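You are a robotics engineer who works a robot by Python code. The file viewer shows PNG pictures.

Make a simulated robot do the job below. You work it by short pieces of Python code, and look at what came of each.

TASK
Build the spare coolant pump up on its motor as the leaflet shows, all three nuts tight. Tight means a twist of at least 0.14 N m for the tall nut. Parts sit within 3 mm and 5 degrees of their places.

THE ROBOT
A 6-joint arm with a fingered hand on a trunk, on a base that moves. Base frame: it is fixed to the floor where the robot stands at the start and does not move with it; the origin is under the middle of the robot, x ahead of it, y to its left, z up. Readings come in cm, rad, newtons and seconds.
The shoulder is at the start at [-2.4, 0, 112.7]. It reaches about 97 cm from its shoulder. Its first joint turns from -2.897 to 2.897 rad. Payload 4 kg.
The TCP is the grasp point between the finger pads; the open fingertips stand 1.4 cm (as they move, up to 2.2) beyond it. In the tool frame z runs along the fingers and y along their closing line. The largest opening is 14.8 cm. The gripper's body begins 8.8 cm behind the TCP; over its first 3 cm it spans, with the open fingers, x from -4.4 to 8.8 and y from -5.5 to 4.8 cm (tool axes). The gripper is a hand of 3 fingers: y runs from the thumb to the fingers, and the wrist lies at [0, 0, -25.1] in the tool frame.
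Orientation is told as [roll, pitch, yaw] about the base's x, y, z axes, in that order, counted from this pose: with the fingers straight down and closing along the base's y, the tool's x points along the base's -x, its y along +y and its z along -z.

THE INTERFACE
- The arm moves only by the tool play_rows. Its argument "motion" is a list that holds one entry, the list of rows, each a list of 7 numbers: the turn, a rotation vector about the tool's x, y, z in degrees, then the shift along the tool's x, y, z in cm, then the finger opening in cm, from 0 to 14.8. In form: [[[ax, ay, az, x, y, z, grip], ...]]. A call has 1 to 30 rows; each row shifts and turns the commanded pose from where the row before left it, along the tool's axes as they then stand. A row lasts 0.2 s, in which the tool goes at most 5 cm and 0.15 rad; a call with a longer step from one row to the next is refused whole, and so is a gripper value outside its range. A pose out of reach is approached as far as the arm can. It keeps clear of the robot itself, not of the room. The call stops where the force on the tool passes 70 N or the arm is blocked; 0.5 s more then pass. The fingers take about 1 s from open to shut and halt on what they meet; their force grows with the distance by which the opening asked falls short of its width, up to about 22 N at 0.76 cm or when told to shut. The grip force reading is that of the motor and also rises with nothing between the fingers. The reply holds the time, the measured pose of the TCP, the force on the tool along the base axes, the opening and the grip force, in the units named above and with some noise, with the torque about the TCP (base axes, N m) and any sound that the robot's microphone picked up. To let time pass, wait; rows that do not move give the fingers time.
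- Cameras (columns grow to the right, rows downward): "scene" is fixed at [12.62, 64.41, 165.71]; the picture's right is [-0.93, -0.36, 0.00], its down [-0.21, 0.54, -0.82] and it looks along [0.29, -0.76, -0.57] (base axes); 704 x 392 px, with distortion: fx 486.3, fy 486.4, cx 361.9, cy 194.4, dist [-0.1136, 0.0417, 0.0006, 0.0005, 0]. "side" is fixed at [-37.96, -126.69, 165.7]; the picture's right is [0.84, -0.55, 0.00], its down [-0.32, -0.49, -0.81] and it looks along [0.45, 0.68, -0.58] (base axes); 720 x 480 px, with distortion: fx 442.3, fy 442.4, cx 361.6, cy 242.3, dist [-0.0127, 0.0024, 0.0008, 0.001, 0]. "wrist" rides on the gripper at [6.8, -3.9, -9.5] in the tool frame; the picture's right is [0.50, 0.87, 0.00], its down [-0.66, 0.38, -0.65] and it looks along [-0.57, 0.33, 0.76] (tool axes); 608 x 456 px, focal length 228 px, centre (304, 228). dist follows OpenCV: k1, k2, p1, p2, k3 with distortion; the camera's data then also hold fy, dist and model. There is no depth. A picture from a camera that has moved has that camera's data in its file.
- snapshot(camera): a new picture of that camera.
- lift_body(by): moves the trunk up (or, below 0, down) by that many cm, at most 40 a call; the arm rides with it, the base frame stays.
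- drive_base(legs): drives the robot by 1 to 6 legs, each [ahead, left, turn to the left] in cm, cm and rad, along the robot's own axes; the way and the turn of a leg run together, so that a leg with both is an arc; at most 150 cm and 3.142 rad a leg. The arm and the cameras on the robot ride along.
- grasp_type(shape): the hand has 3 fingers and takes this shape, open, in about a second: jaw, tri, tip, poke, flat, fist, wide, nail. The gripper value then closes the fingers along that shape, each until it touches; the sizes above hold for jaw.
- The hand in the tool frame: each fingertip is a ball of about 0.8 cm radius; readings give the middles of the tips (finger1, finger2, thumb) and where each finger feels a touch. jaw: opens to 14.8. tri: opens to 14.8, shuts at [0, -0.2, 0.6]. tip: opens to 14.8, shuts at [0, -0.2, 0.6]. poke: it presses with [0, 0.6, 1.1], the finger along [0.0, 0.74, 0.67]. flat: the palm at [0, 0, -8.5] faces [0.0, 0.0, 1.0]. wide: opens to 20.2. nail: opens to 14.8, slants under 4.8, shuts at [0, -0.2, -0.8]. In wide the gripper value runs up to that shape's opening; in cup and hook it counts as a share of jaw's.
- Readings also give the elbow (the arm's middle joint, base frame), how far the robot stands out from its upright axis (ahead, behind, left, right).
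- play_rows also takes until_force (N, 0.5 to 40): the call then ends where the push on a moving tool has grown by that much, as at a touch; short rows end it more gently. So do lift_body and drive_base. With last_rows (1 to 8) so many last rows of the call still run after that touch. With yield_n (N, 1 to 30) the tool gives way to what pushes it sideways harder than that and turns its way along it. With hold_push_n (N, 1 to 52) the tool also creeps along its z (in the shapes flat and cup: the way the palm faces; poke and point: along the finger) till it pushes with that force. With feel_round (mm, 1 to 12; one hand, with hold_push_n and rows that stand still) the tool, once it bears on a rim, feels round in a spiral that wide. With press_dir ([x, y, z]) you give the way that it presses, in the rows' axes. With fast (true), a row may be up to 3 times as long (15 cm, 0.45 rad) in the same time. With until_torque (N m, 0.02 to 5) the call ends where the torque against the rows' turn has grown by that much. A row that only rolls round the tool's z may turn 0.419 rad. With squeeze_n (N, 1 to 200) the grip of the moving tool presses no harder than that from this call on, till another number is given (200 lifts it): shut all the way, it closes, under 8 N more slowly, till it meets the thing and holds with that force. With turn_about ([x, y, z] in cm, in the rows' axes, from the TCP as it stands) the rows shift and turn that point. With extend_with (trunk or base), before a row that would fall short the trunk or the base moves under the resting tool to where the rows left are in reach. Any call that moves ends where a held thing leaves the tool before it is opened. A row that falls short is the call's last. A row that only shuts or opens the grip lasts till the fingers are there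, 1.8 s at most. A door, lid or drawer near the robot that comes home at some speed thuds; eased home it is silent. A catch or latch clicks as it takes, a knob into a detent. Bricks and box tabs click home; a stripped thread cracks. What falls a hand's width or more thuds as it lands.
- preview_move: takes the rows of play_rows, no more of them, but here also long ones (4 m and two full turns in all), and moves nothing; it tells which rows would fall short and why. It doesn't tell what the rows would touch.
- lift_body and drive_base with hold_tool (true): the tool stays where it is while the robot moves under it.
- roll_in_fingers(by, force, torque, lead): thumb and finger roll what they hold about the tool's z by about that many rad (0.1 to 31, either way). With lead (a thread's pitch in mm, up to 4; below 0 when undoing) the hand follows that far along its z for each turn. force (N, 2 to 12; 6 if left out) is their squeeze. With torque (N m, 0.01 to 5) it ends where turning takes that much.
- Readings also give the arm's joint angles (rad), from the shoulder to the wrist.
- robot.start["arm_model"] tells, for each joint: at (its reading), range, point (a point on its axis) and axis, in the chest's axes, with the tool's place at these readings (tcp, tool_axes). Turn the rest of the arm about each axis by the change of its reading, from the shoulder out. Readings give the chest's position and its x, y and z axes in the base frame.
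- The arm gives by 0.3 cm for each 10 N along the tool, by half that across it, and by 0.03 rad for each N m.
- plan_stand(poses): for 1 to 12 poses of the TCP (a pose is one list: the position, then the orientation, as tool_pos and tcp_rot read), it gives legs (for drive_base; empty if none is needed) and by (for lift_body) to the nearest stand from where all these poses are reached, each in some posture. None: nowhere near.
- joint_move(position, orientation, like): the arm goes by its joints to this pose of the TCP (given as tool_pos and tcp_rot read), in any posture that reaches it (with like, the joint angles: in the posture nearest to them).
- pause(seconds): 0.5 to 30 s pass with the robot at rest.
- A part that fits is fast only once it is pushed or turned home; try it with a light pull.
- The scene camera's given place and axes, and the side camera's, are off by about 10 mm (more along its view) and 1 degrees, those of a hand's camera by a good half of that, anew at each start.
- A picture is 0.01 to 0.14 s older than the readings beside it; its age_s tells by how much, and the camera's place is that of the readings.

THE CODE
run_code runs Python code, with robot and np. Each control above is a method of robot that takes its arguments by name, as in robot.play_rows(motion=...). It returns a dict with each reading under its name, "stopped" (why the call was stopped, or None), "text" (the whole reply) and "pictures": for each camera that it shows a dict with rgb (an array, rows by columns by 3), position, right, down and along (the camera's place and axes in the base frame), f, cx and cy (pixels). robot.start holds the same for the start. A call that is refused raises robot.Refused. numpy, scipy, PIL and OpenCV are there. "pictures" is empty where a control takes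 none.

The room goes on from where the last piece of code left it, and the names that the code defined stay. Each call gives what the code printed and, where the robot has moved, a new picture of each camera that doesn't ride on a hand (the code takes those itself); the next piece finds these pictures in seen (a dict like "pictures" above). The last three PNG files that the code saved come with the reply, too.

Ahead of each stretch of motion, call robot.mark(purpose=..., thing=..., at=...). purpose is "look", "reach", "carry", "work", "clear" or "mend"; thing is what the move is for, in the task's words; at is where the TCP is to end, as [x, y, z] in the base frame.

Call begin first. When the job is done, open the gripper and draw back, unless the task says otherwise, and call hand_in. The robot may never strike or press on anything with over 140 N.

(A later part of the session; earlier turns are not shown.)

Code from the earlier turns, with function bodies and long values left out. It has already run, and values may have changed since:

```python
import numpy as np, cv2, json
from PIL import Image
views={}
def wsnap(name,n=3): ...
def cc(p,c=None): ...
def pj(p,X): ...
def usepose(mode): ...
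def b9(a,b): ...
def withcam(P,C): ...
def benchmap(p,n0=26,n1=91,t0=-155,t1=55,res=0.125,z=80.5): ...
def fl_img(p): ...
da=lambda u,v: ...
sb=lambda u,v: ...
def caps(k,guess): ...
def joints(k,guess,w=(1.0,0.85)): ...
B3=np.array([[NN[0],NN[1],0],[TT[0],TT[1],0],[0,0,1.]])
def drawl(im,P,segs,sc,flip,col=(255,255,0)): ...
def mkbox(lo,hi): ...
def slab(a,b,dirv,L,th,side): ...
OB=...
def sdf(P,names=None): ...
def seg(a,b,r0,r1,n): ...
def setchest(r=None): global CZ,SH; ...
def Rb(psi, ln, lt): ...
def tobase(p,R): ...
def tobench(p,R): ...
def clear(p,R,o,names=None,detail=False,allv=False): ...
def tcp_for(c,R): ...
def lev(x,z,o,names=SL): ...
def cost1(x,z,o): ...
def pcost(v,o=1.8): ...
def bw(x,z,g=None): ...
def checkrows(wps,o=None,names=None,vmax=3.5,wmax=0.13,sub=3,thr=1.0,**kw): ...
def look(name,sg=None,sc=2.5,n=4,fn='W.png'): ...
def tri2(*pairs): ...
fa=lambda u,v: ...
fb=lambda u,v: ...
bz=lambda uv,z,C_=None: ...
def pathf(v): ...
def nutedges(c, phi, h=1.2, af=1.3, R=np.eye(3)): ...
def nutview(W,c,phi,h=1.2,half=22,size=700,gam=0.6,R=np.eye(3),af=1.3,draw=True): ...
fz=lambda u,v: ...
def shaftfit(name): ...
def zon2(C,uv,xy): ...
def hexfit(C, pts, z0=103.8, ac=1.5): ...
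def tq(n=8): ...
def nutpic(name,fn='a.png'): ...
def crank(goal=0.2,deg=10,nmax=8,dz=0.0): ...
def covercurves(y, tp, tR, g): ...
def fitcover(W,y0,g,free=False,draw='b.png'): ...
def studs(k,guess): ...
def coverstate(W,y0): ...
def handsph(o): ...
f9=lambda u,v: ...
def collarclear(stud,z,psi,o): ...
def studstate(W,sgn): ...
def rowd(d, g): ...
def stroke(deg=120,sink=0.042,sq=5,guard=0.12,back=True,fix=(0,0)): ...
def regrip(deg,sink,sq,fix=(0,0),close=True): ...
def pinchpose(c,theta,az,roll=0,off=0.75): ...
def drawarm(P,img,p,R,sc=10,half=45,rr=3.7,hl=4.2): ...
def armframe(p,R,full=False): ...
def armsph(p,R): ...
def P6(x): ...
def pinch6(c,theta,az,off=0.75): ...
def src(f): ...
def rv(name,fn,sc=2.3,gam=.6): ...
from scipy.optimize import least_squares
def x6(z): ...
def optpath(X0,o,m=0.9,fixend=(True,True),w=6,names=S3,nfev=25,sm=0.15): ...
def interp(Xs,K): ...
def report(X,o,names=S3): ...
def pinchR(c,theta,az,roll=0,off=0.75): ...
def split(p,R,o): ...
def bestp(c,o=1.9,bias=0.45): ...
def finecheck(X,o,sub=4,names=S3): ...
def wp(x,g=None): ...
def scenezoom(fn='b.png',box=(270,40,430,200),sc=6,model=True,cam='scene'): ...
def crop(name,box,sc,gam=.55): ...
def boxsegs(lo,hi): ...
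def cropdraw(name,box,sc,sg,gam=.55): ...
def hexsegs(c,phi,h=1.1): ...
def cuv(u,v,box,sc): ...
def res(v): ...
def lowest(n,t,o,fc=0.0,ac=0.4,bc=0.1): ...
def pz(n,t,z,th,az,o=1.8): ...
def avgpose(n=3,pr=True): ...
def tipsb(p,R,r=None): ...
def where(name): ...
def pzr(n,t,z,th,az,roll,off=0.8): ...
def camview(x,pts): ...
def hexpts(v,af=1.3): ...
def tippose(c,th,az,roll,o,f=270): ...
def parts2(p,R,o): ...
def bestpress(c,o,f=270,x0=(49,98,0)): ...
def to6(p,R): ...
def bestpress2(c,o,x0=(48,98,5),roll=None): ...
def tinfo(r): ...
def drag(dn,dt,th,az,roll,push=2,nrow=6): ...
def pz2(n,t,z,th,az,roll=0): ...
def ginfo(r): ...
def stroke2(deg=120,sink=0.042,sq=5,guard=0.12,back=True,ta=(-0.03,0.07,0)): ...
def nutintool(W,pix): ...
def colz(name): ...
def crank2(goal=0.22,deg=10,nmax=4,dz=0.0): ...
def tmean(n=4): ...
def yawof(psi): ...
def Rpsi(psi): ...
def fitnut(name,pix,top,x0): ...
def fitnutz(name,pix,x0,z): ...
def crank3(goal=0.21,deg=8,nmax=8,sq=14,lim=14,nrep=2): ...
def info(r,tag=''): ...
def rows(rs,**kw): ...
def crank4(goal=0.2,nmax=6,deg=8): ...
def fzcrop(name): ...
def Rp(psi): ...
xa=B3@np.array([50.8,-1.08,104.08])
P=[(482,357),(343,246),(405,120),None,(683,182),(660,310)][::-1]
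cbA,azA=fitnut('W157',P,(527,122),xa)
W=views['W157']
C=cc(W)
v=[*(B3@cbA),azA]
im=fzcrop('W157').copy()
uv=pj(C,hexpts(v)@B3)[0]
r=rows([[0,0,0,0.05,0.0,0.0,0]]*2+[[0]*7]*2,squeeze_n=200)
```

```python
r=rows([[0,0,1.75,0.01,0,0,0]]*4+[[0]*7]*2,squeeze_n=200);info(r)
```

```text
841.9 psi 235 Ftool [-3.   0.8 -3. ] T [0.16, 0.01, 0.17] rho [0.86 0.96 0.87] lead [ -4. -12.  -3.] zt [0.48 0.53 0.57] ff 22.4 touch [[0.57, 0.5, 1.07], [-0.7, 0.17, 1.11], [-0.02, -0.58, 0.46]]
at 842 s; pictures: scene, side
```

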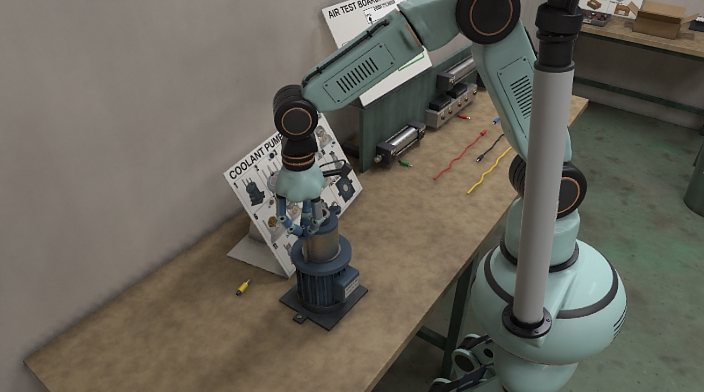

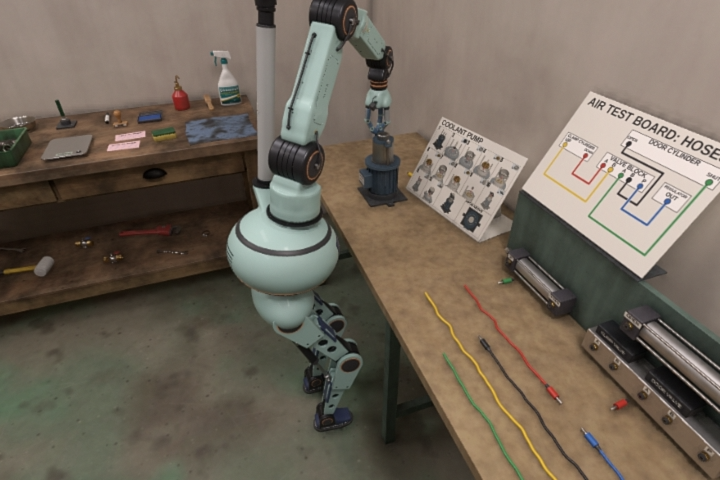

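```python
r=rows([[0,0,1.5,0.015,0,0,0]]*2+[[0]*7]*2,squeeze_n=200);info(r)
```

```text
842.7 psi 232 Ftool [-3.1 -1.7 -2.9] T [0.1, 0.04, 0.13] rho [0.86 0.96 0.87] lead [ -4. -12.  -3.] zt [0.56 0.53 0.57] ff 22.1 touch [[0.48, 0.45, 1.21], [-0.74, 0.23, 1.12], [0.03, -0.65, 0.42]]
at 843 s; pictures: scene, side
```

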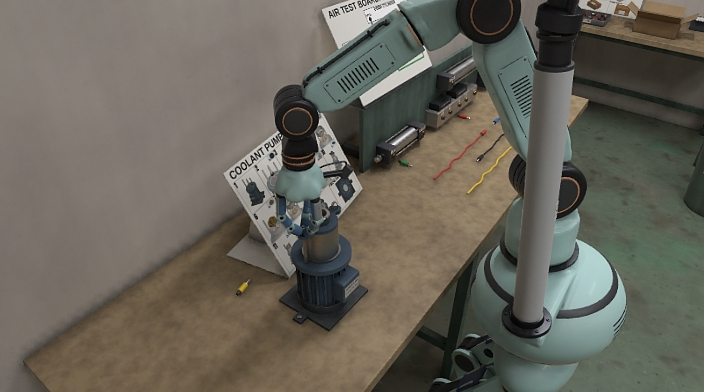

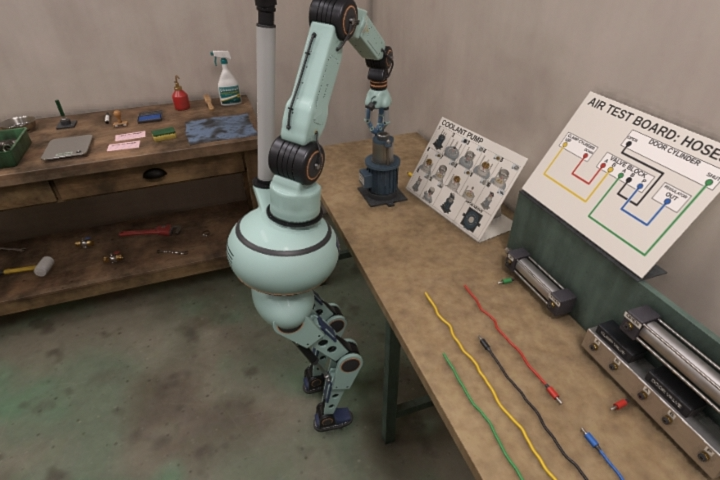

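```python
T=[]
for i in range(5):
    r=robot.pause(seconds=0.5);T.append(r['torque'][2])
print(T,np.mean(T));info(r)
```

```text
[0.24, 0.19, 0.19, 0.22, 0.18] 0.20400000000000001
 845.3 psi 232 Ftool [-2.7  0.2 -3.2] T [0.15, 0.05, 0.18] rho [0.86 0.96 0.87] lead [ -4. -12.  -3.] zt [0.56 0.53 0.57] ff 22.1 touch [[0.54, 0.5, 1.2], [-0.58, 0.3, 1.09], [-0.02, -0.66, 0.49]]
at 845 s; pictures: scene, side
```

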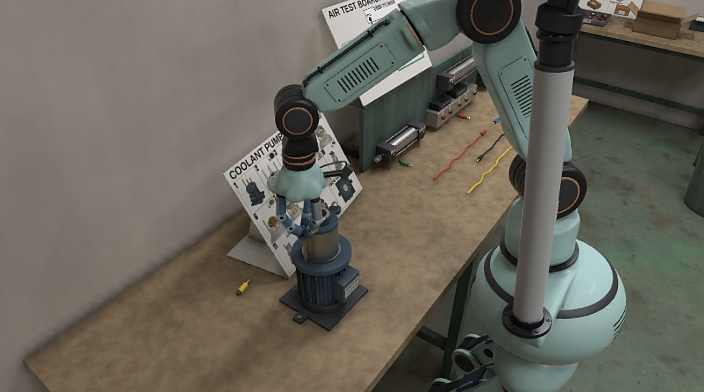

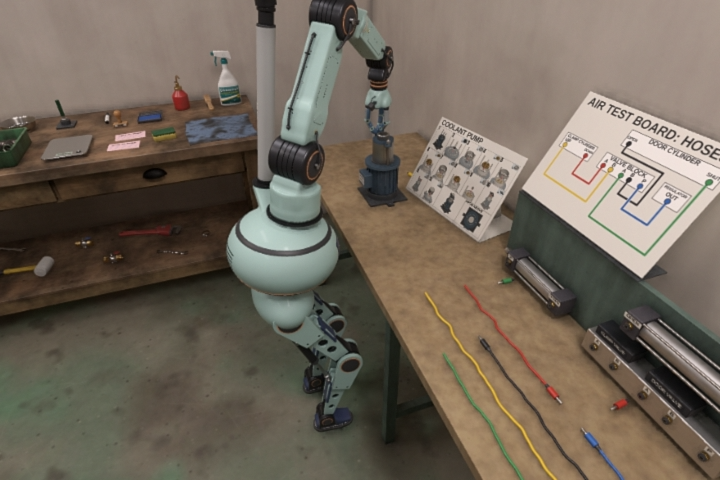

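```python
robot.mark(purpose='clear',thing='second stud nut',at=[50.75,-1.05,104.7])
r=rows([[0,0,0,0,0,0,2.1]]+[[0,0,0,-0.05,0,-0.15,2.1]],squeeze_n=5);info(r)
W=wsnap('W159',4);usepose('pic')
Image.fromarray(fzcrop('W159')).save('a.png')
```

```text
847.2 psi 232 Ftool [-2.7  1.7  1.4] T [0.03, -0.06, 0.1] rho [1.87 1.87 1.81] lead [-1.  0. -3.] zt [0.6  0.61 0.46] ff 0.1 touch None
at 850 s; pictures: scene, side, a.png
```

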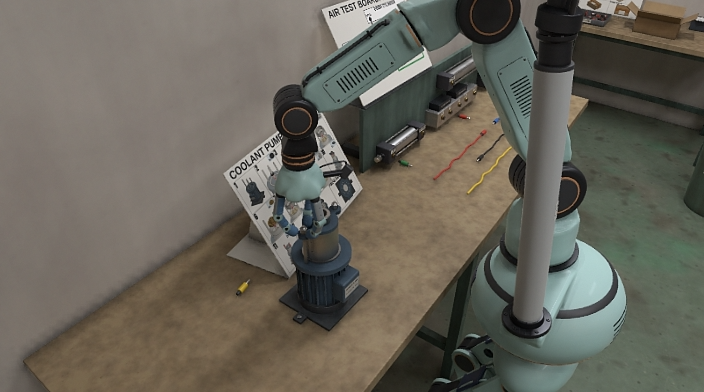

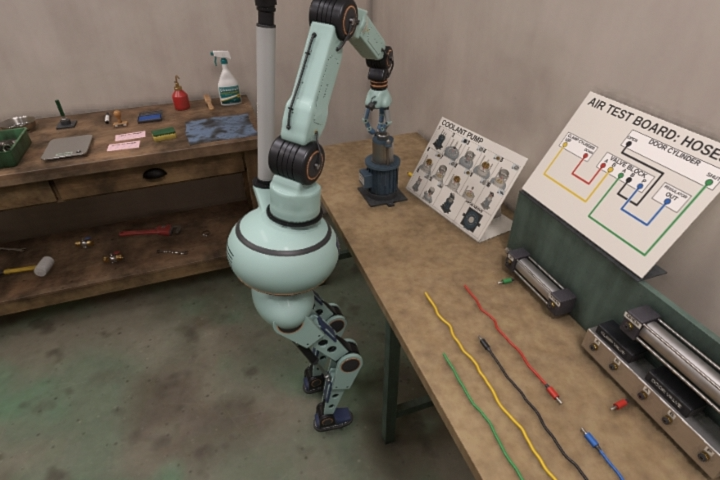

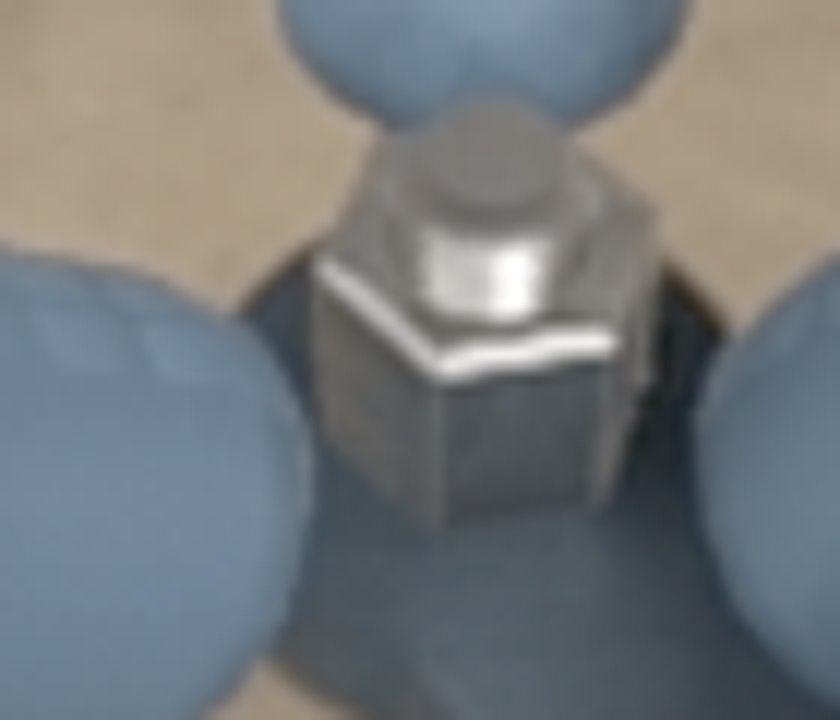

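```python
T=[]
for i in range(5):
    r=robot.pause(seconds=0.5);T.append(r['torque'][2])
print(T,np.mean(T));info(r)
P=[(438,385),(314,266),(385,140),None,(658,218),(618,350)][::-1]
cbA,azA=fitnut('W159',P,(490,148),xa)
```

```text
[0.07, 0.12, 0.04, 0.06, 0.06] 0.07
 857.3 psi 232 Ftool [-3.   0.6  0.9] T [0.01, 0.03, 0.06] rho [1.87 1.87 1.81] lead [-1.  0. -3.] zt [0.6  0.61 0.46] ff 0.0 touch None 
W159 nut top base [ 50.86  -1.1  104.13] corner az 32.8 res 0.69 stud out [0.6] [-0.6 -0. ] in tool [0.01 0.03 0.39]
at 858 s; pictures: scene, side
```

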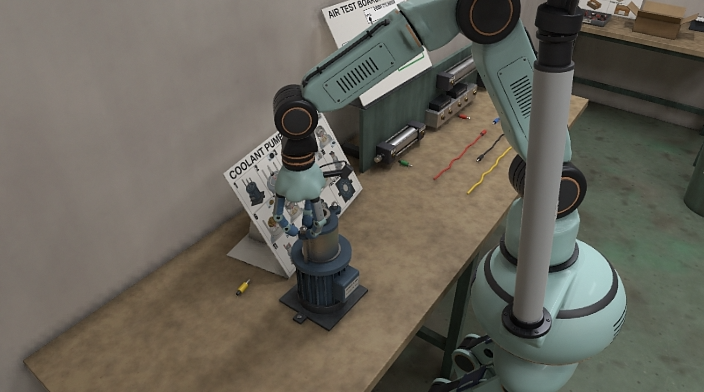

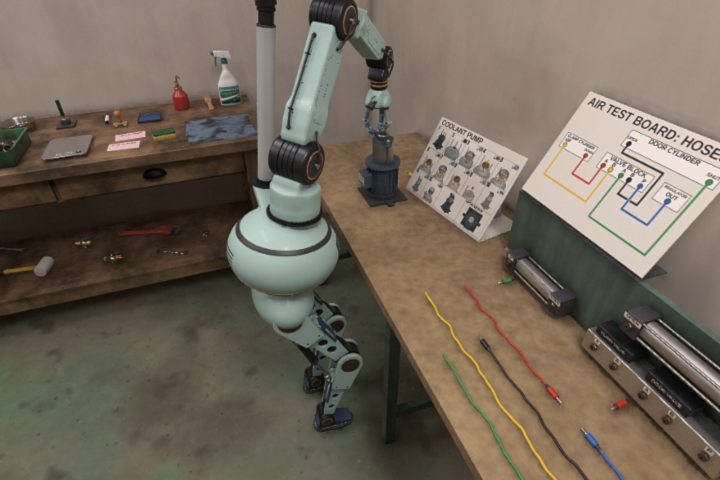

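```python
robot.mark(purpose='work',thing='second stud nut',at=[50.75,-1.05,104.5])
r=rows([[0,0,0.5,-0.04,0.0,0.01,1.6]]*2+[[0,0,0,0,0,0,0]],squeeze_n=4);info(r)
r=robot.pause(seconds=0.5);info(r)
```

```text
860.5 psi 231 Ftool [-1.4 -3.5 -0.4] T [0.02, -0.01, 0.0] rho [1.13 1.18 0.81] lead [-3.  1. -2.] zt [0.43 0.34 0.63] ff 3.8 touch [[0.6, 0.44, 0.36], [-0.65, 0.38, 0.43], [0.02, -0.53, 0.52]] 
 861.0 psi 231 Ftool [-1.3 -3.  -0.9] T [-0.06, 0.01, -0.03] rho [1.13 1.09 0.81] lead [-3. -3. -2.] zt [0.43 0.36 0.63] ff 4.0 touch [[0.55, 0.38, 0.36], [-0.73, 0.4, 0.43], [0.0, -0.45, 0.61]]
at 861 s; pictures: scene, side
```

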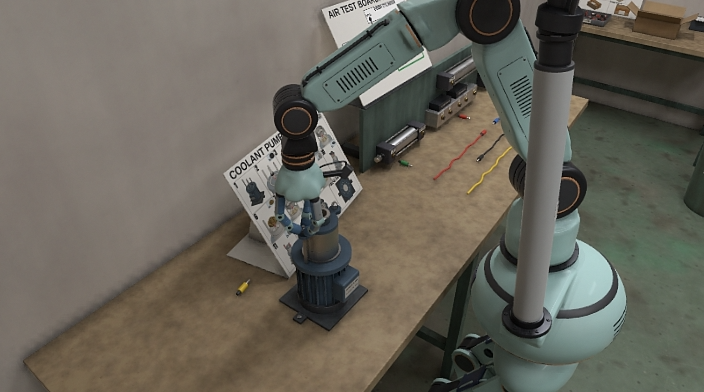

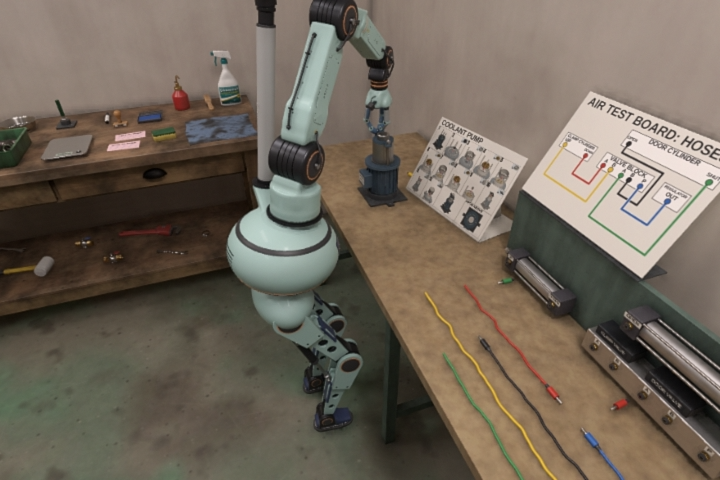

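```python
r=rows([[0,0,0,0,0.0,0.055,0]]*2+[[0]*7]*3,squeeze_n=4);info(r)
```

```text
862.0 psi 231 Ftool [-1.  -2.7 -2.4] T [-0.03, 0.0, 0.0] rho [1.13 1.09 0.81] lead [-3. -3. -2.] zt [0.43 0.36 0.63] ff 4.2 touch [None, [-0.56, 0.47, 0.39], [-0.08, -0.5, 0.7]]
at 862 s; pictures: scene, side
```

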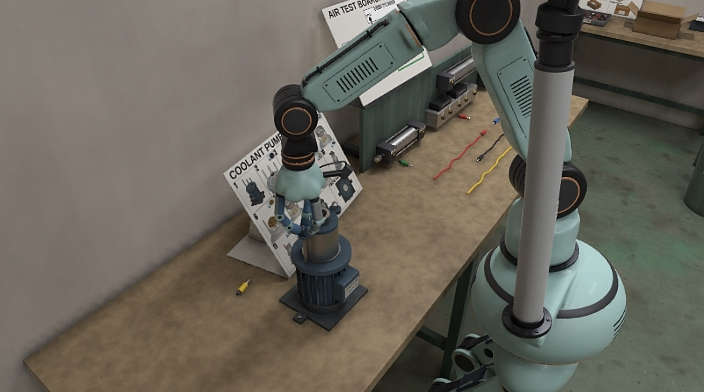

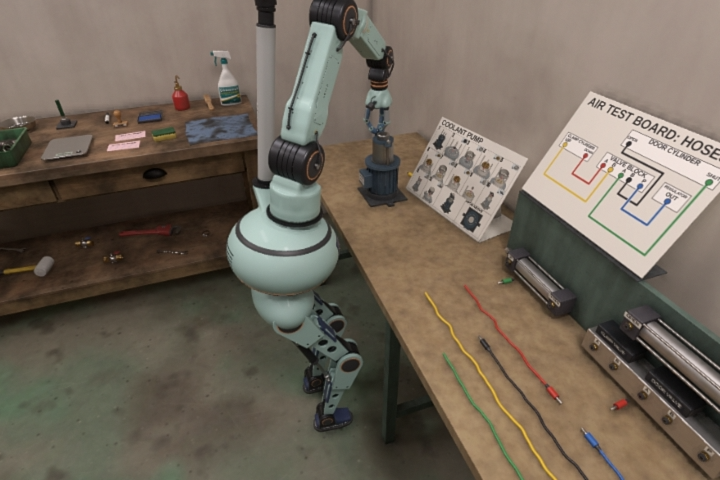

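```python
r=rows([[0,0,0,0.04,0.0,0.01,0]]*2+[[0]*7]*2,squeeze_n=200);info(r)
```

```text
862.9 psi 231 Ftool [-3.7 -4.7 -2.9] T [0.1, 0.02, 0.07] rho [0.96 0.95 0.68] lead [-1. -3.  2.] zt [0.28 0.22 0.43] ff 22.1 touch [[0.5, 0.68, 1.0], [-0.71, 0.33, 0.91], [0.03, -0.48, 0.52]]
at 863 s; pictures: scene, side
```

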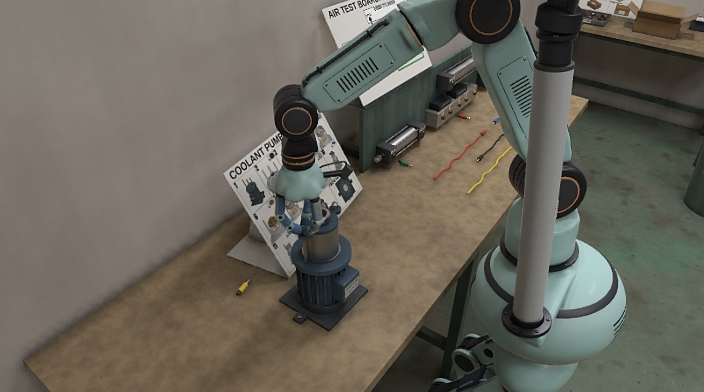

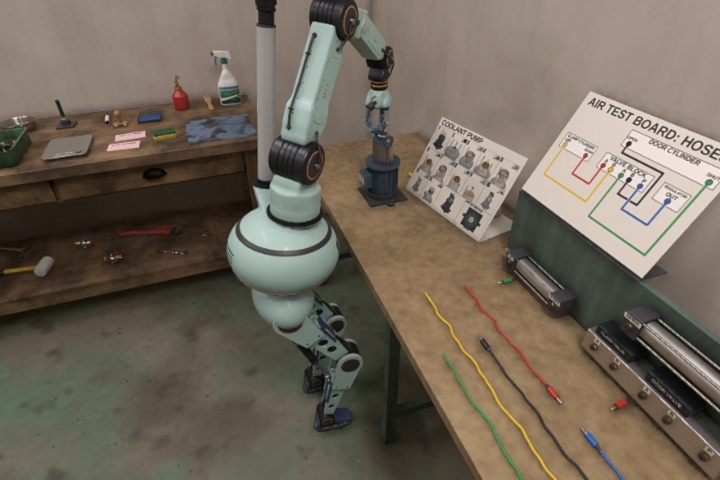

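```python
r=rows([[0,0,1.75,0.005,0,0.005,0]]*4+[[0]*7]*2,squeeze_n=200);info(r)
T=[]
for i in range(3):
    r=robot.pause(seconds=0.5);T.append(r['torque'][2])
print(T,np.mean(T));info(r)
```

```text
864.2 psi 224 Ftool [-6.  -3.7 -3.1] T [0.08, 0.0, 0.16] rho [1.04 1.06 0.67] lead [-9. -8.  2.] zt [0.29 0.32 0.53] ff 21.7 touch [[0.59, 0.65, 1.09], [-0.71, 0.44, 0.95], [0.02, -0.47, 0.57]] 
[0.15, 0.13, 0.16] 0.1466666666666667
 865.7 psi 224 Ftool [-6.3 -3.8 -2.8] T [0.09, 0.0, 0.16] rho [1.04 0.99 0.67] lead [-9. -5.  2.] zt [0.29 0.39 0.53] ff 22.1 touch [[0.6, 0.64, 1.05], [-0.6, 0.38, 0.98], [-0.02, -0.53, 0.49]]
at 866 s; pictures: scene, side
```

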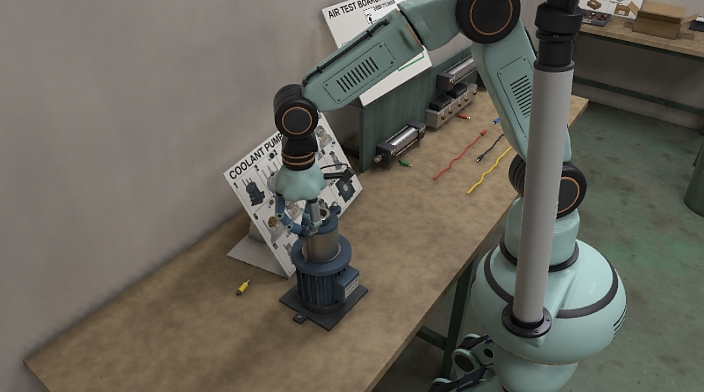

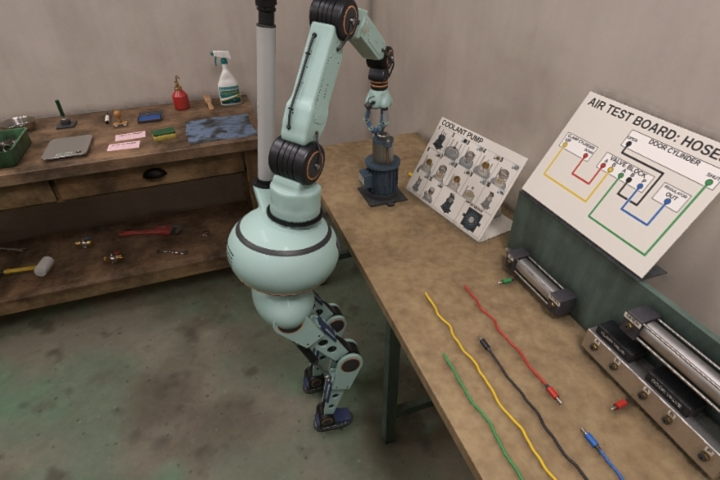

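```python
wsnap('W160',4)
r=rows([[0,0,2,0.0,0,0.0,0]]*2+[[0]*7]*2,squeeze_n=200);info(r)
T=[]
for i in range(3):
    r=robot.pause(seconds=0.5);T.append(r['torque'][2])
print(T,np.mean(T));info(r)
wsnap('W161',4)
Image.fromarray(np.hstack([crop(k,(286,208,330,252),16) for k in ('W160','W161')])).save('a.png')
```

```text
866.6 psi 220 Ftool [-5.8 -4.1 -2.8] T [0.07, 0.0, 0.19] rho [1.14 1.11 0.67] lead [-12. -11.   2.] zt [0.43 0.48 0.53] ff 21.8 touch [[0.58, 0.62, 1.27], [-0.7, 0.36, 1.02], [0.0, -0.61, 0.48]] 
[0.23, 0.17, 0.2] 0.20000000000000004
 868.1 psi 220 Ftool [-6.3 -3.9 -3.1] T [0.08, 0.01, 0.2] rho [1.14 1.11 0.67] lead [-12. -11.   2.] zt [0.43 0.48 0.53] ff 22.4 touch [[0.63, 0.67, 1.19], [-0.65, 0.34, 1.01], [0.04, -0.5, 0.54]]
at 868 s; pictures: scene, side, a.png
```

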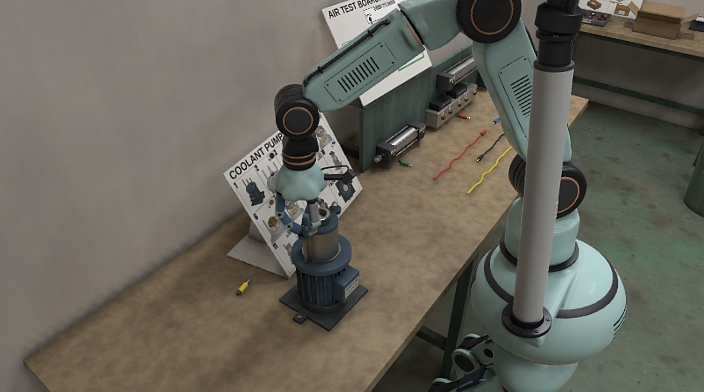

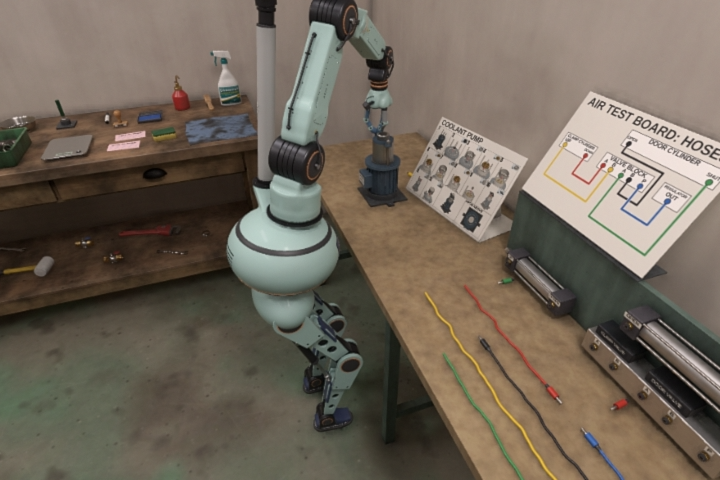

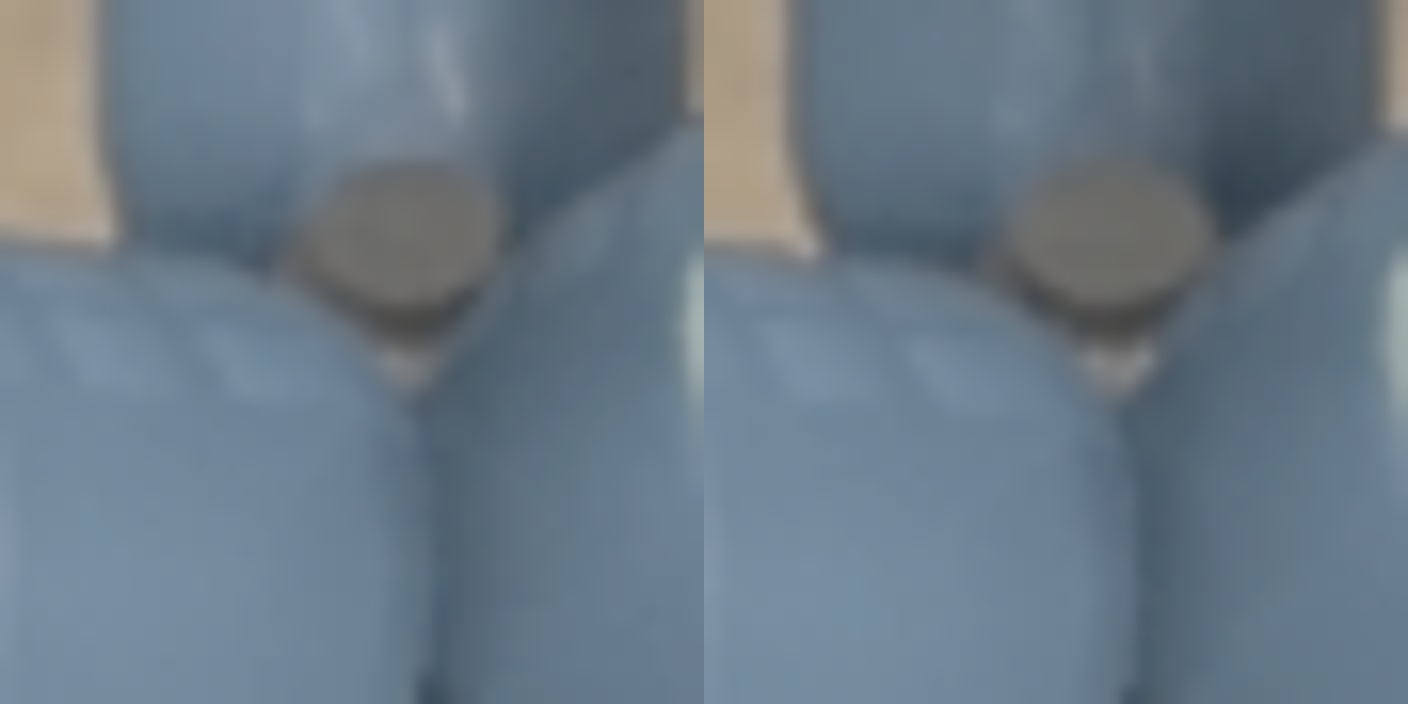

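```python
robot.mark(purpose='clear',thing='second stud nut',at=[50.75,-1.05,106.0])
r=rows([[0,0,0,0,0,0,1.3]]+[[0,0,0,-0.05,0,-0.5,1.4],[0,0,0,0,0,-0.6,1.7],[0,0,0,0,0,-0.3,2.1]],squeeze_n=5);info(r)
W=wsnap('W162',4);usepose('pic')
Image.fromarray(fzcrop('W162')).save('a.png')
```

```text
870.7 psi 220 Ftool [-0.5 -0.2 -0.4] T [0.01, 0.0, -0.03] rho [1.75 1.75 1.84] lead [ 1. -1. -1.] zt [0.47 0.48 0.57] ff 0.1 touch None
at 871 s; pictures: scene, side, a.png
```

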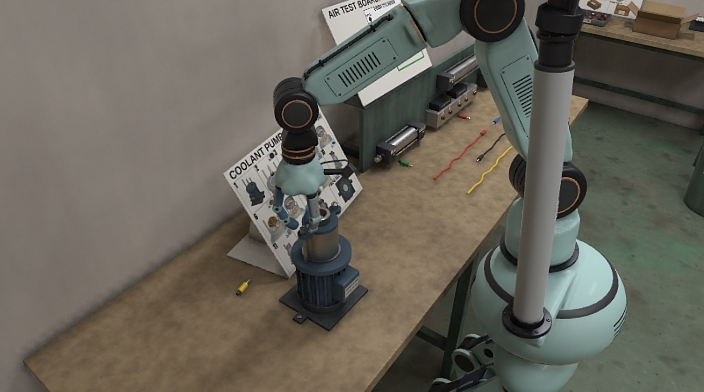

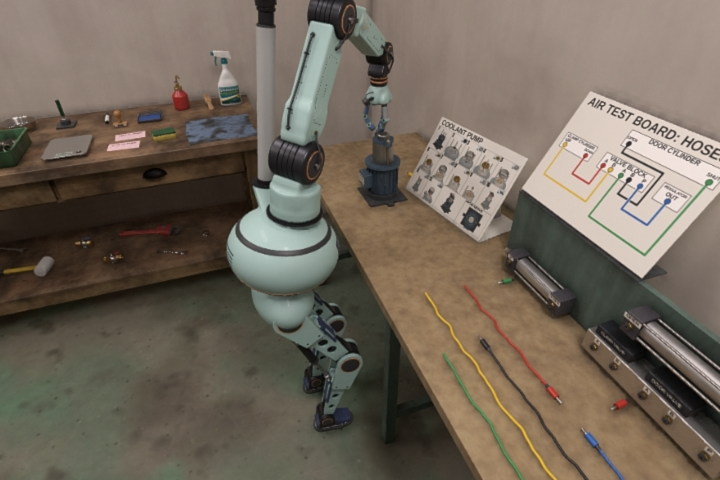

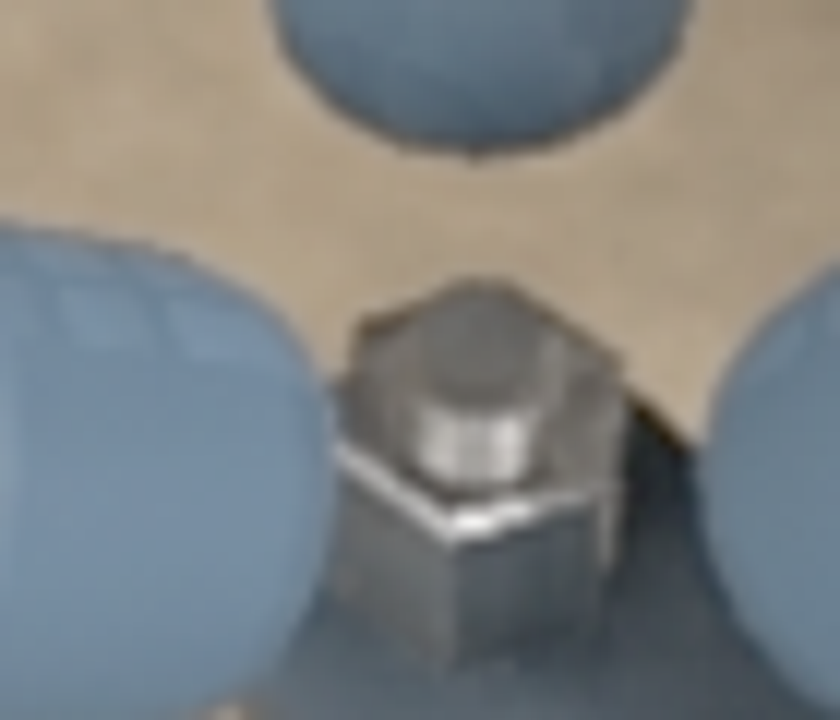

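```python
P=[(452,547),(326,447),(358,325),None,(626,360),(612,492)][::-1]
cbA,azA=fitnut('W162',P,(482,342),xa)
ims=[]
for k in ['W103b','W108','W109','W110','W116']:
    W=views[k];print(k,(B3@np.array(W['position'])).round(1),(B3@np.array(W['along'])).round(2))
    ims.append(np.array(W['rgb'])[::-1,::-1])
g=lambda a:(255*(a/255.)**.7).astype(np.uint8)
Image.fromarray(g(np.vstack([np.hstack(ims[:3]),np.hstack(ims[3:]+[ims[0]*0])]))).save('a.png')
```

```text
W162 nut top base [ 50.81  -1.09 103.95] corner az 30.0 res 0.56 stud out [0.48] [0. 0.] in tool [-0.07  0.1   1.68]
W103b [ 78.1 -41.8  86.8] [ 0.62 -0.78  0.02]
W108 [ 78.8 -47.3  85.8] [ 0.59 -0.79  0.15]
W109 [ 80.2 -46.4  85.6] [ 0.45 -0.88  0.16]
W110 [ 80.8 -43.9  85.1] [ 0.21 -0.98 -0.06]
W116 [ 80.  -47.1  84.9] [ 0.44 -0.88  0.19]
at 871 s; pictures: a.png
```

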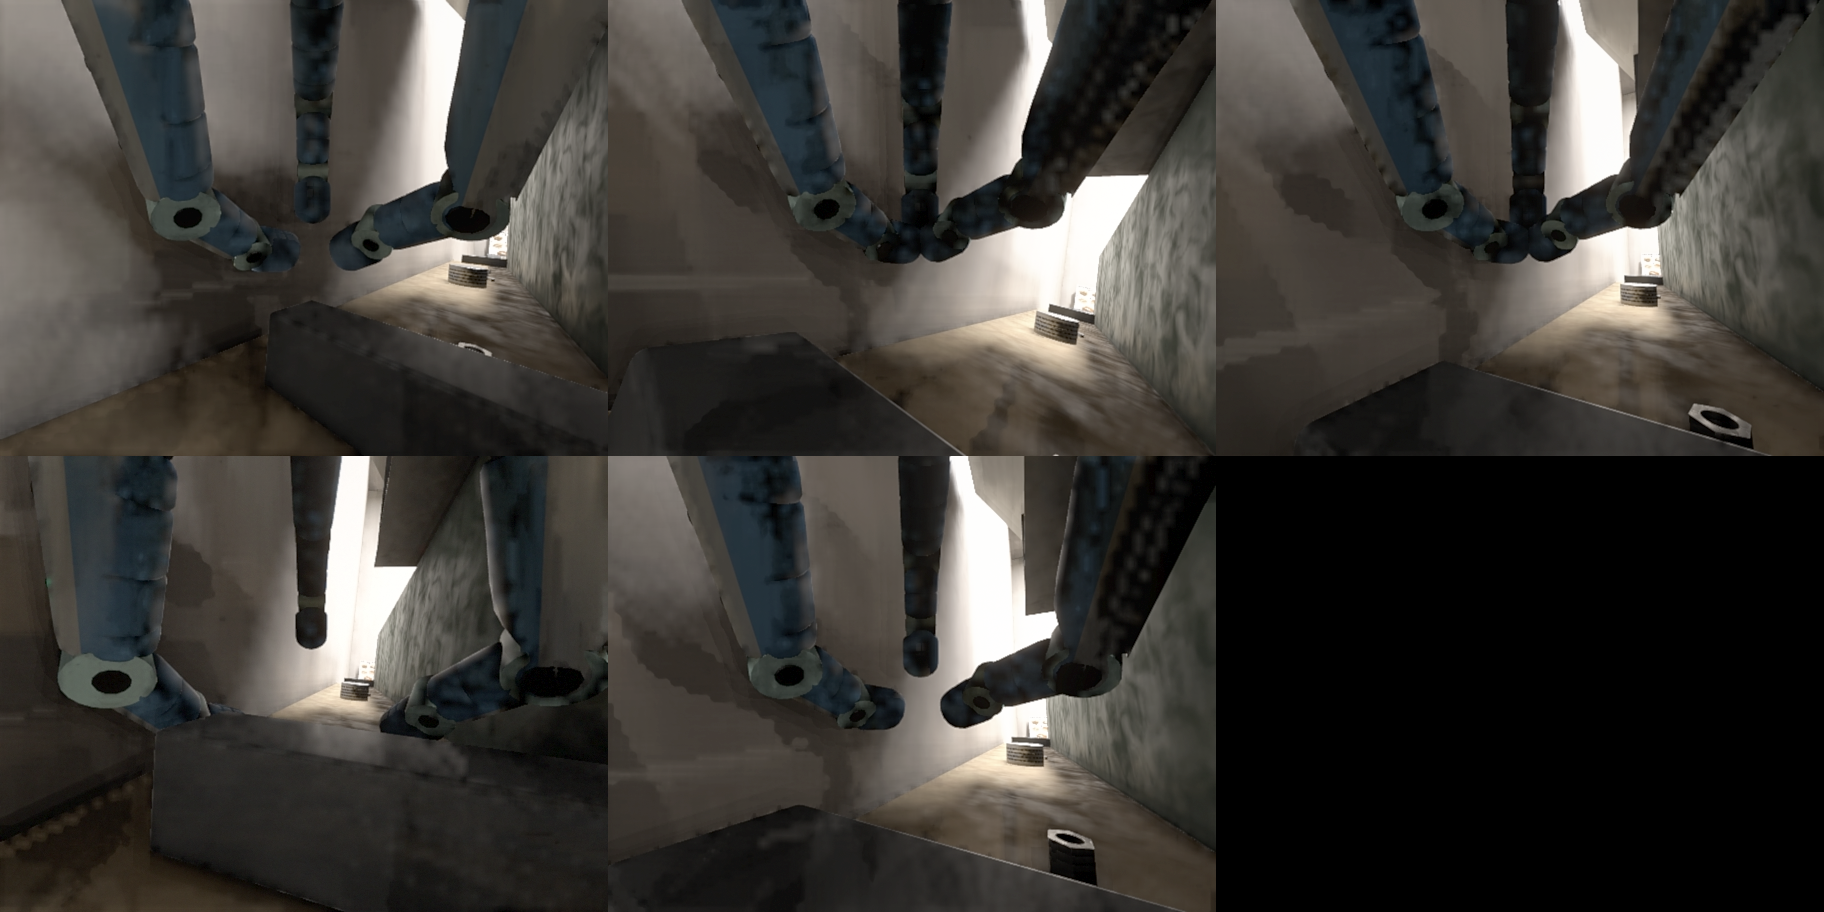

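```python
cs={'W103b':(470,272),'W108':(448,325),'W109':(423,293),'W110':(355,234),'W116':(417,297)}
ims=[]
for k,(u,v) in cs.items():
    ims.append(crop(k,(u-40,v-35,u+40,v+25),8,1.0))
Image.fromarray(np.vstack([np.hstack(ims[:3]),np.hstack(ims[3:]+[ims[0]*0])])).save('a.png')
print(list(views.keys()))
for k in OB: print(k,[np.round(x,2).tolist() for x in OB[k]] if isinstance(OB[k],tuple) else OB[k])
```

```text
['W0', 'W1', 'W2', 'W2b', 'W3', 'W4', 'W5', 'W6', 'W7', 'W8', 'W9', 'W10', 'W11', 'W12', 'W13', 'W14', 'W15', 'W16', 'W17', 'W18', 'W19', 'W20', 'W21', 'W22', 'W23', 'W24', 'W25', 'W26', 'W27', 'W28', 'W29', 'W30', 'W31', 'W32', 'W33', 'W34', 'W35', 'W36', 'W37', 'W38', 'W39', 'W40', 'W41', 'W42', 'W43', 'W44', 'W45', 'W46', 'W47', 'W48', 'W49', 'W50', 'W51', 'W52', 'W53', 'W54', 'W55', 'W56', 'W57', 'W58', 'W59', 'W60', 'W61', 'W62', 'W63', 'W64', 'W65', 'W66', 'W67', 'W68', 'W69', 'W70', 'W71', 'W72', 'W73', 'W74', 'W75', 'W76', 'W77', 'W78', 'W79', 'W80', 'W81', 'W82', 'W83', 'W84', 'W85', 'W86', 'W87', 'W88', 'W89', 'W90', 'W91', 'W92', 'W93', 'W94', 'W95', 'W96', 'W97', 'W98', 'W99', 'W100', 'W101', 'W102', 'W103', 'W103b', 'W104', 'tmp', 'W105', 'W106', 'W107', 'W108', 'W109', 'W110', 'W111', 'W112', 'W113', 'W114', 'W115', 'W116', 'W117', 'W118', 'W119', 'W120', 'W121', 'W122', 'W123', 'W124', 'W125', 'W126', 'W127', 'W128', 'W129', 'W130', 'W131', 'W132', 'W133', 'W134', 'W135', 'W136', 'W137', 'W138', 'W139', 'W140', 'W141', 'W142', 'W143', 'W144', 'W144b', 'W145', 'W146', 'W147', 'W148', 'W149', 'W150', 'W151', 'W152', 'W153', 'W154', 'W155', 'W156', 'W157', 'W158', 'W159', 'W160', 'W161', 'W162']
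wall [[94.45, -50.0, 125.0], [[1.0, 0.0, 0.0], [0.0, 1.0, 0.0], [0.0, 0.0, 1.0]], [5.55, 150.0, 125.0]]
board [[73.05, -96.32, 91.15], [[1.0, 0.0, 0.0], [0.0, 1.0, 0.0], [0.0, 0.0, 1.0]], [0.75, 53.68, 11.15]]
foot [[79.75, -50.44, 81.47], [[1.0, 0.0, 0.0], [0.0, 1.0, 0.0], [0.0, 0.0, 1.0]], [5.95, 1.39, 1.48]]
plate [[76.05, -63.88, 102.52], [[1.0, 0.0, 0.0], [0.0, 1.0, 0.0], [0.0, 0.0, 1.0]], [4.15, 21.02, 0.27]]
sign [[80.16, -64.05, 116.05], [[0.5, 0.0, 0.87], [0.0, -1.0, 0.0], [0.87, 0.0, -0.5]], [15.32, 20.95, 0.3]]
supp [[79.8, -63.9, 109.4], [[1.0, 0.0, 0.0], [0.0, 1.0, 0.0], [0.0, 0.0, 1.0]], [0.5, 15.7, 6.6]]
leaf [[70.94, -13.05, 93.18], [[0.49, -0.18, 0.85], [0.09, 0.98, 0.15], [0.86, -0.0, -0.5]], [15.16, 21.0, 0.3]]
lbase [[72.9, -12.57, 80.15], [[0.98, -0.17, 0.0], [0.17, 0.98, -0.0], [0.0, 0.0, 1.0]], [9.49, 21.0, 0.2]]
wedge [[79.0, -13.0, 90.0], [[1.0, 0.0, 0.0], [0.0, 1.0, 0.0], [0.0, 0.0, 1.0]], [7.0, 10.0, 10.0]]
capL [[69.5, -51.25, 84.6], [[1.0, 0.0, 0.0], [0.0, 1.0, 0.0], [0.0, 0.0, 1.0]], [2.8, 1.95, 2.6]]
capR [[69.5, -70.35, 84.6], [[1.0, 0.0, 0.0], [0.0, 1.0, 0.0], [0.0, 0.0, 1.0]], [2.8, 1.95, 2.6]]
barrel [[69.65, -60.9, 84.6], [[1.0, 0.0, 0.0], [0.0, 1.0, 0.0], [0.0, 0.0, 1.0]], [2.65, 7.7, 2.4]]
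portR [[66.2, -70.2, 84.7], [[1.0, 0.0, 0.0], [0.0, 1.0, 0.0], [0.0, 0.0, 1.0]], [0.8, 0.8, 0.8]]
portL [[66.1, -51.45, 84.75], [[1.0, 0.0, 0.0], [0.0, 1.0, 0.0], [0.0, 0.0, 1.0]], [0.9, 0.65, 0.65]]
rod [[69.55, -47.25, 84.65], [[1.0, 0.0, 0.0], [0.0, 1.0, 0.0], [0.0, 0.0, 1.0]], [0.95, 2.25, 0.95]]
door [[69.4, -113.0, 97.65], [[1.0, 0.0, 0.0], [0.0, 1.0, 0.0], [0.0, 0.0, 1.0]], [2.9, 27.0, 3.15]]
valve [[69.15, -102.0, 85.0], [[1.0, 0.0, 0.0], [0.0, 1.0, 0.0], [0.0, 0.0, 1.0]], [3.15, 23.0, 5.0]]
bench [[58.0, -45.0, 75.0], [[1.0, 0.0, 0.0], [0.0, 1.0, 0.0], [0.0, 0.0, 1.0]], [31.0, 105.0, 5.0]]
plug [[64.05, -54.8, 80.8], [[1.0, 0.0, 0.0], [0.0, 1.0, 0.0], [0.0, 0.0, 1.0]], [2.75, 0.8, 0.8]]
pump [[49.65, 5.65, 92.4], [[1.0, 0.0, 0.0], [0.0, 1.0, 0.0], [0.0, 0.0, 1.0]], [6.65, 6.65, 12.4]]
at 871 s; pictures: a.png
```

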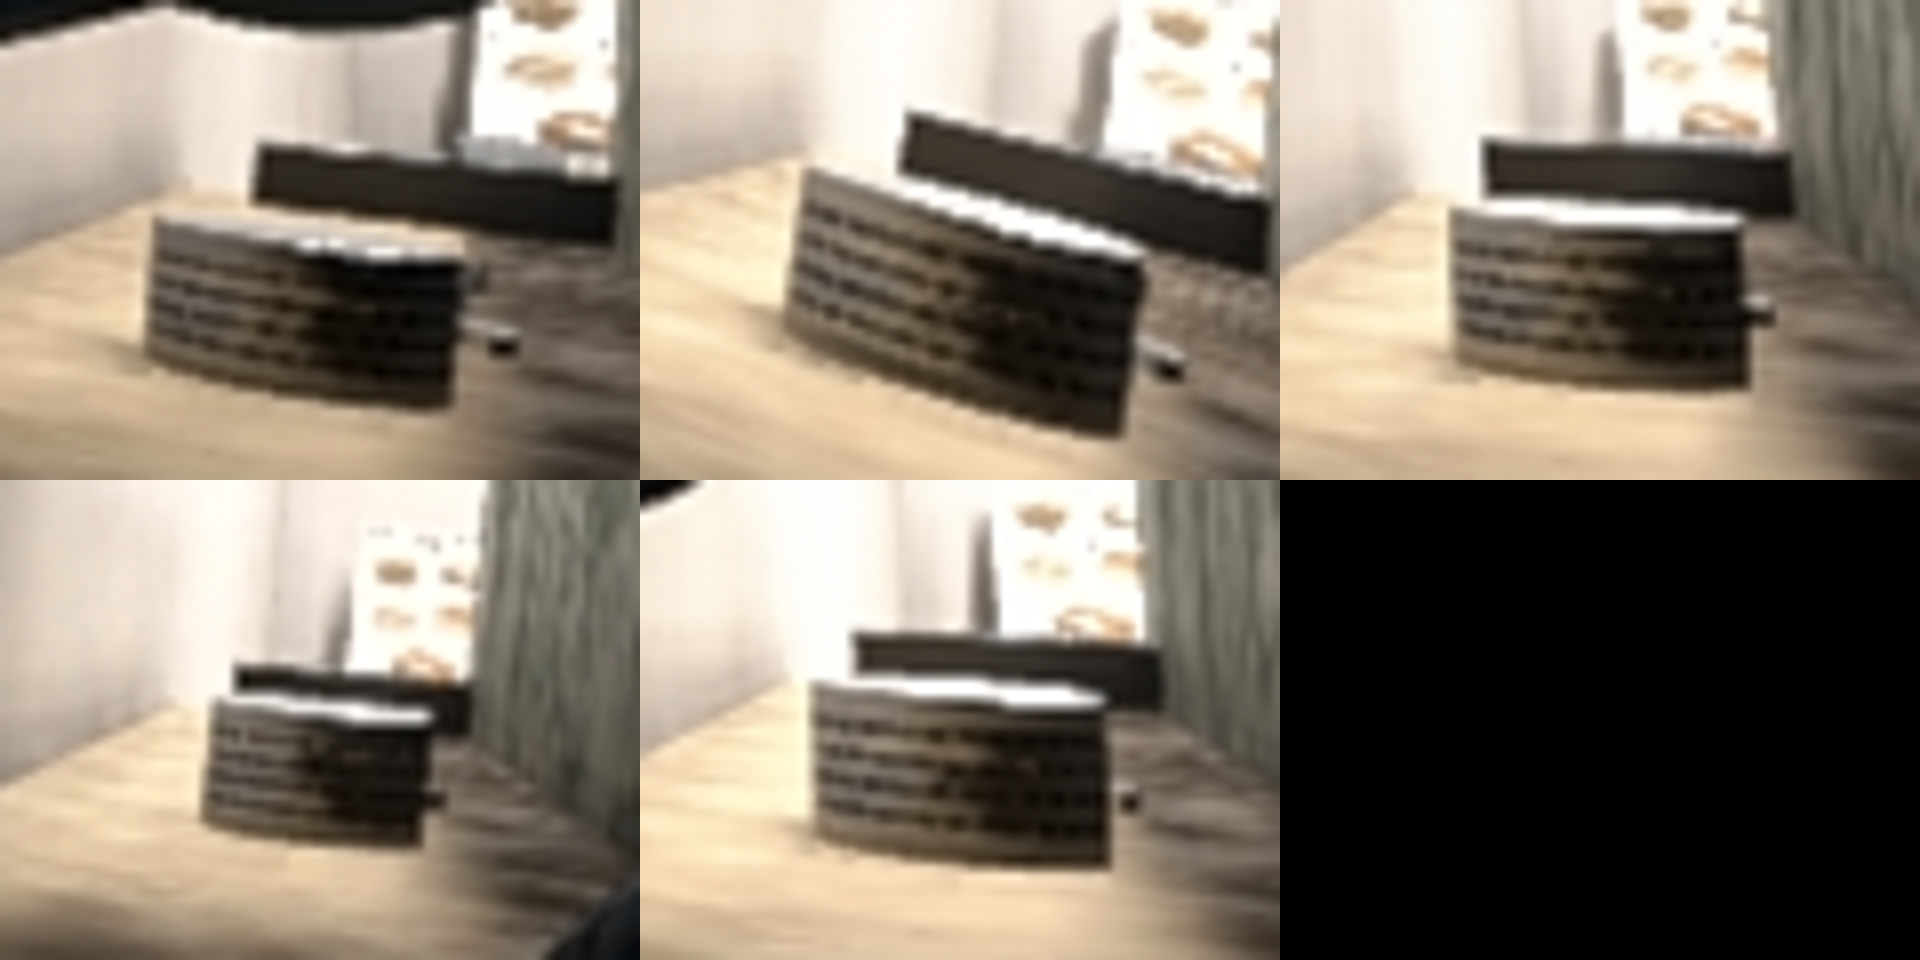

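```python
obs={'W103b':([(153,215),(146,355),(465,258),(455,405)],(0,0)),'W108':([(806,168),(785,325),(1146,256),(1126,435)],(640,0)),'W109':([(1451,208),(1456,362),(1743,220),(1752,383)],(1280,0)),'W110':([(212,700),(202,822),(434,716),(423,843)],(0,480)),'W116':([(811,682),(815,835),(1107,702),(1112,865)],(640,480))}
def pix(k):
    P,o=obs[k];u,v=cs[k];return np.array([(607-(u-40+(x-o[0]+.5)/8-.5),455-(v-35+(y-o[1]+.5)/8-.5)) for x,y in P])
Cs={k:cc(views[k]) for k in obs}
def camp(k): return B3@np.array(views[k]['position'])
def model(k,v):
    c=camp(k);d=np.array([v[0]-c[0],v[1]-c[1]]);D=np.linalg.norm(d);d/=D;l=np.array([-d[1],d[0]]);a=v[2]/D
    pts=[]
    for s in (1,-1):
        q=np.array(v[:2])+v[2]*(s*l*np.sqrt(1-a*a)-d*a)
        pts+=[[*q,80+v[3]],[*q,80]]
    return pj(Cs[k],np.array(pts)@B3)[0]
for rfix in (None,2.2,2.3,2.4,2.5):
    def res(v):
        r_=[]
        for i,k in enumerate(obs): r_+=[((model(k,v)+v[4+2*i:6+2*i])-pix(k)).ravel()/0.5,v[4+2*i:6+2*i]/1.2]
        if rfix: r_.append([100*(v[2]-rfix)])
        return np.concatenate(r_)
    s=least_squares(res,[82,-88,2.3,2.4]+[0]*10);print(rfix,s.x.round(2),round(s.cost,1))
# best leaflet views
print([k for k in views if (B3@np.array(views[k]['position']))[1]>-35 and (B3@np.array(views[k]['along']))[0]>0.5][:60])
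```

```text
None [ 81.17 -89.12   2.59   2.96   1.07   0.11  -0.41  -0.19  -0.37   0.44   0.12  -0.26  -0.3   -0.27] 5.2
2.2 [ 81.05 -84.13   2.23   2.65  -0.17   4.34  -1.67   4.59   0.69   4.93   0.66   2.66   0.46   3.75] 53.1
2.3 [ 81.08 -85.37   2.32   2.73   0.16   3.2   -1.33   3.28   0.39   3.7    0.51   1.87   0.24   2.65] 30.0
2.4 [ 81.11 -86.64   2.41   2.81   0.48   2.09  -1.     2.02   0.12   2.52   0.37   1.1    0.04   1.59] 15.1
2.5 [ 81.14 -87.95   2.5    2.89   0.8    1.02  -0.68   0.82  -0.15   1.39   0.23   0.36  -0.15   0.58] 7.2
['W1', 'W7', 'W8', 'W9', 'W10', 'W11', 'W12', 'W17', 'W18', 'W19', 'W20', 'W21', 'W22', 'W23', 'W24', 'W25', 'W26', 'W27', 'W28', 'W31', 'W32', 'W33', 'W34', 'W37', 'W38', 'W39', 'W40', 'W43', 'W44', 'W45', 'W46', 'W50', 'W51', 'W52', 'W53', 'W64', 'W65', 'W66', 'W67', 'W68', 'W70', 'W124', 'W125', 'W126', 'W142', 'W143', 'W161', 'W162']
at 871 s; pictures: none, as the robot has not moved
```

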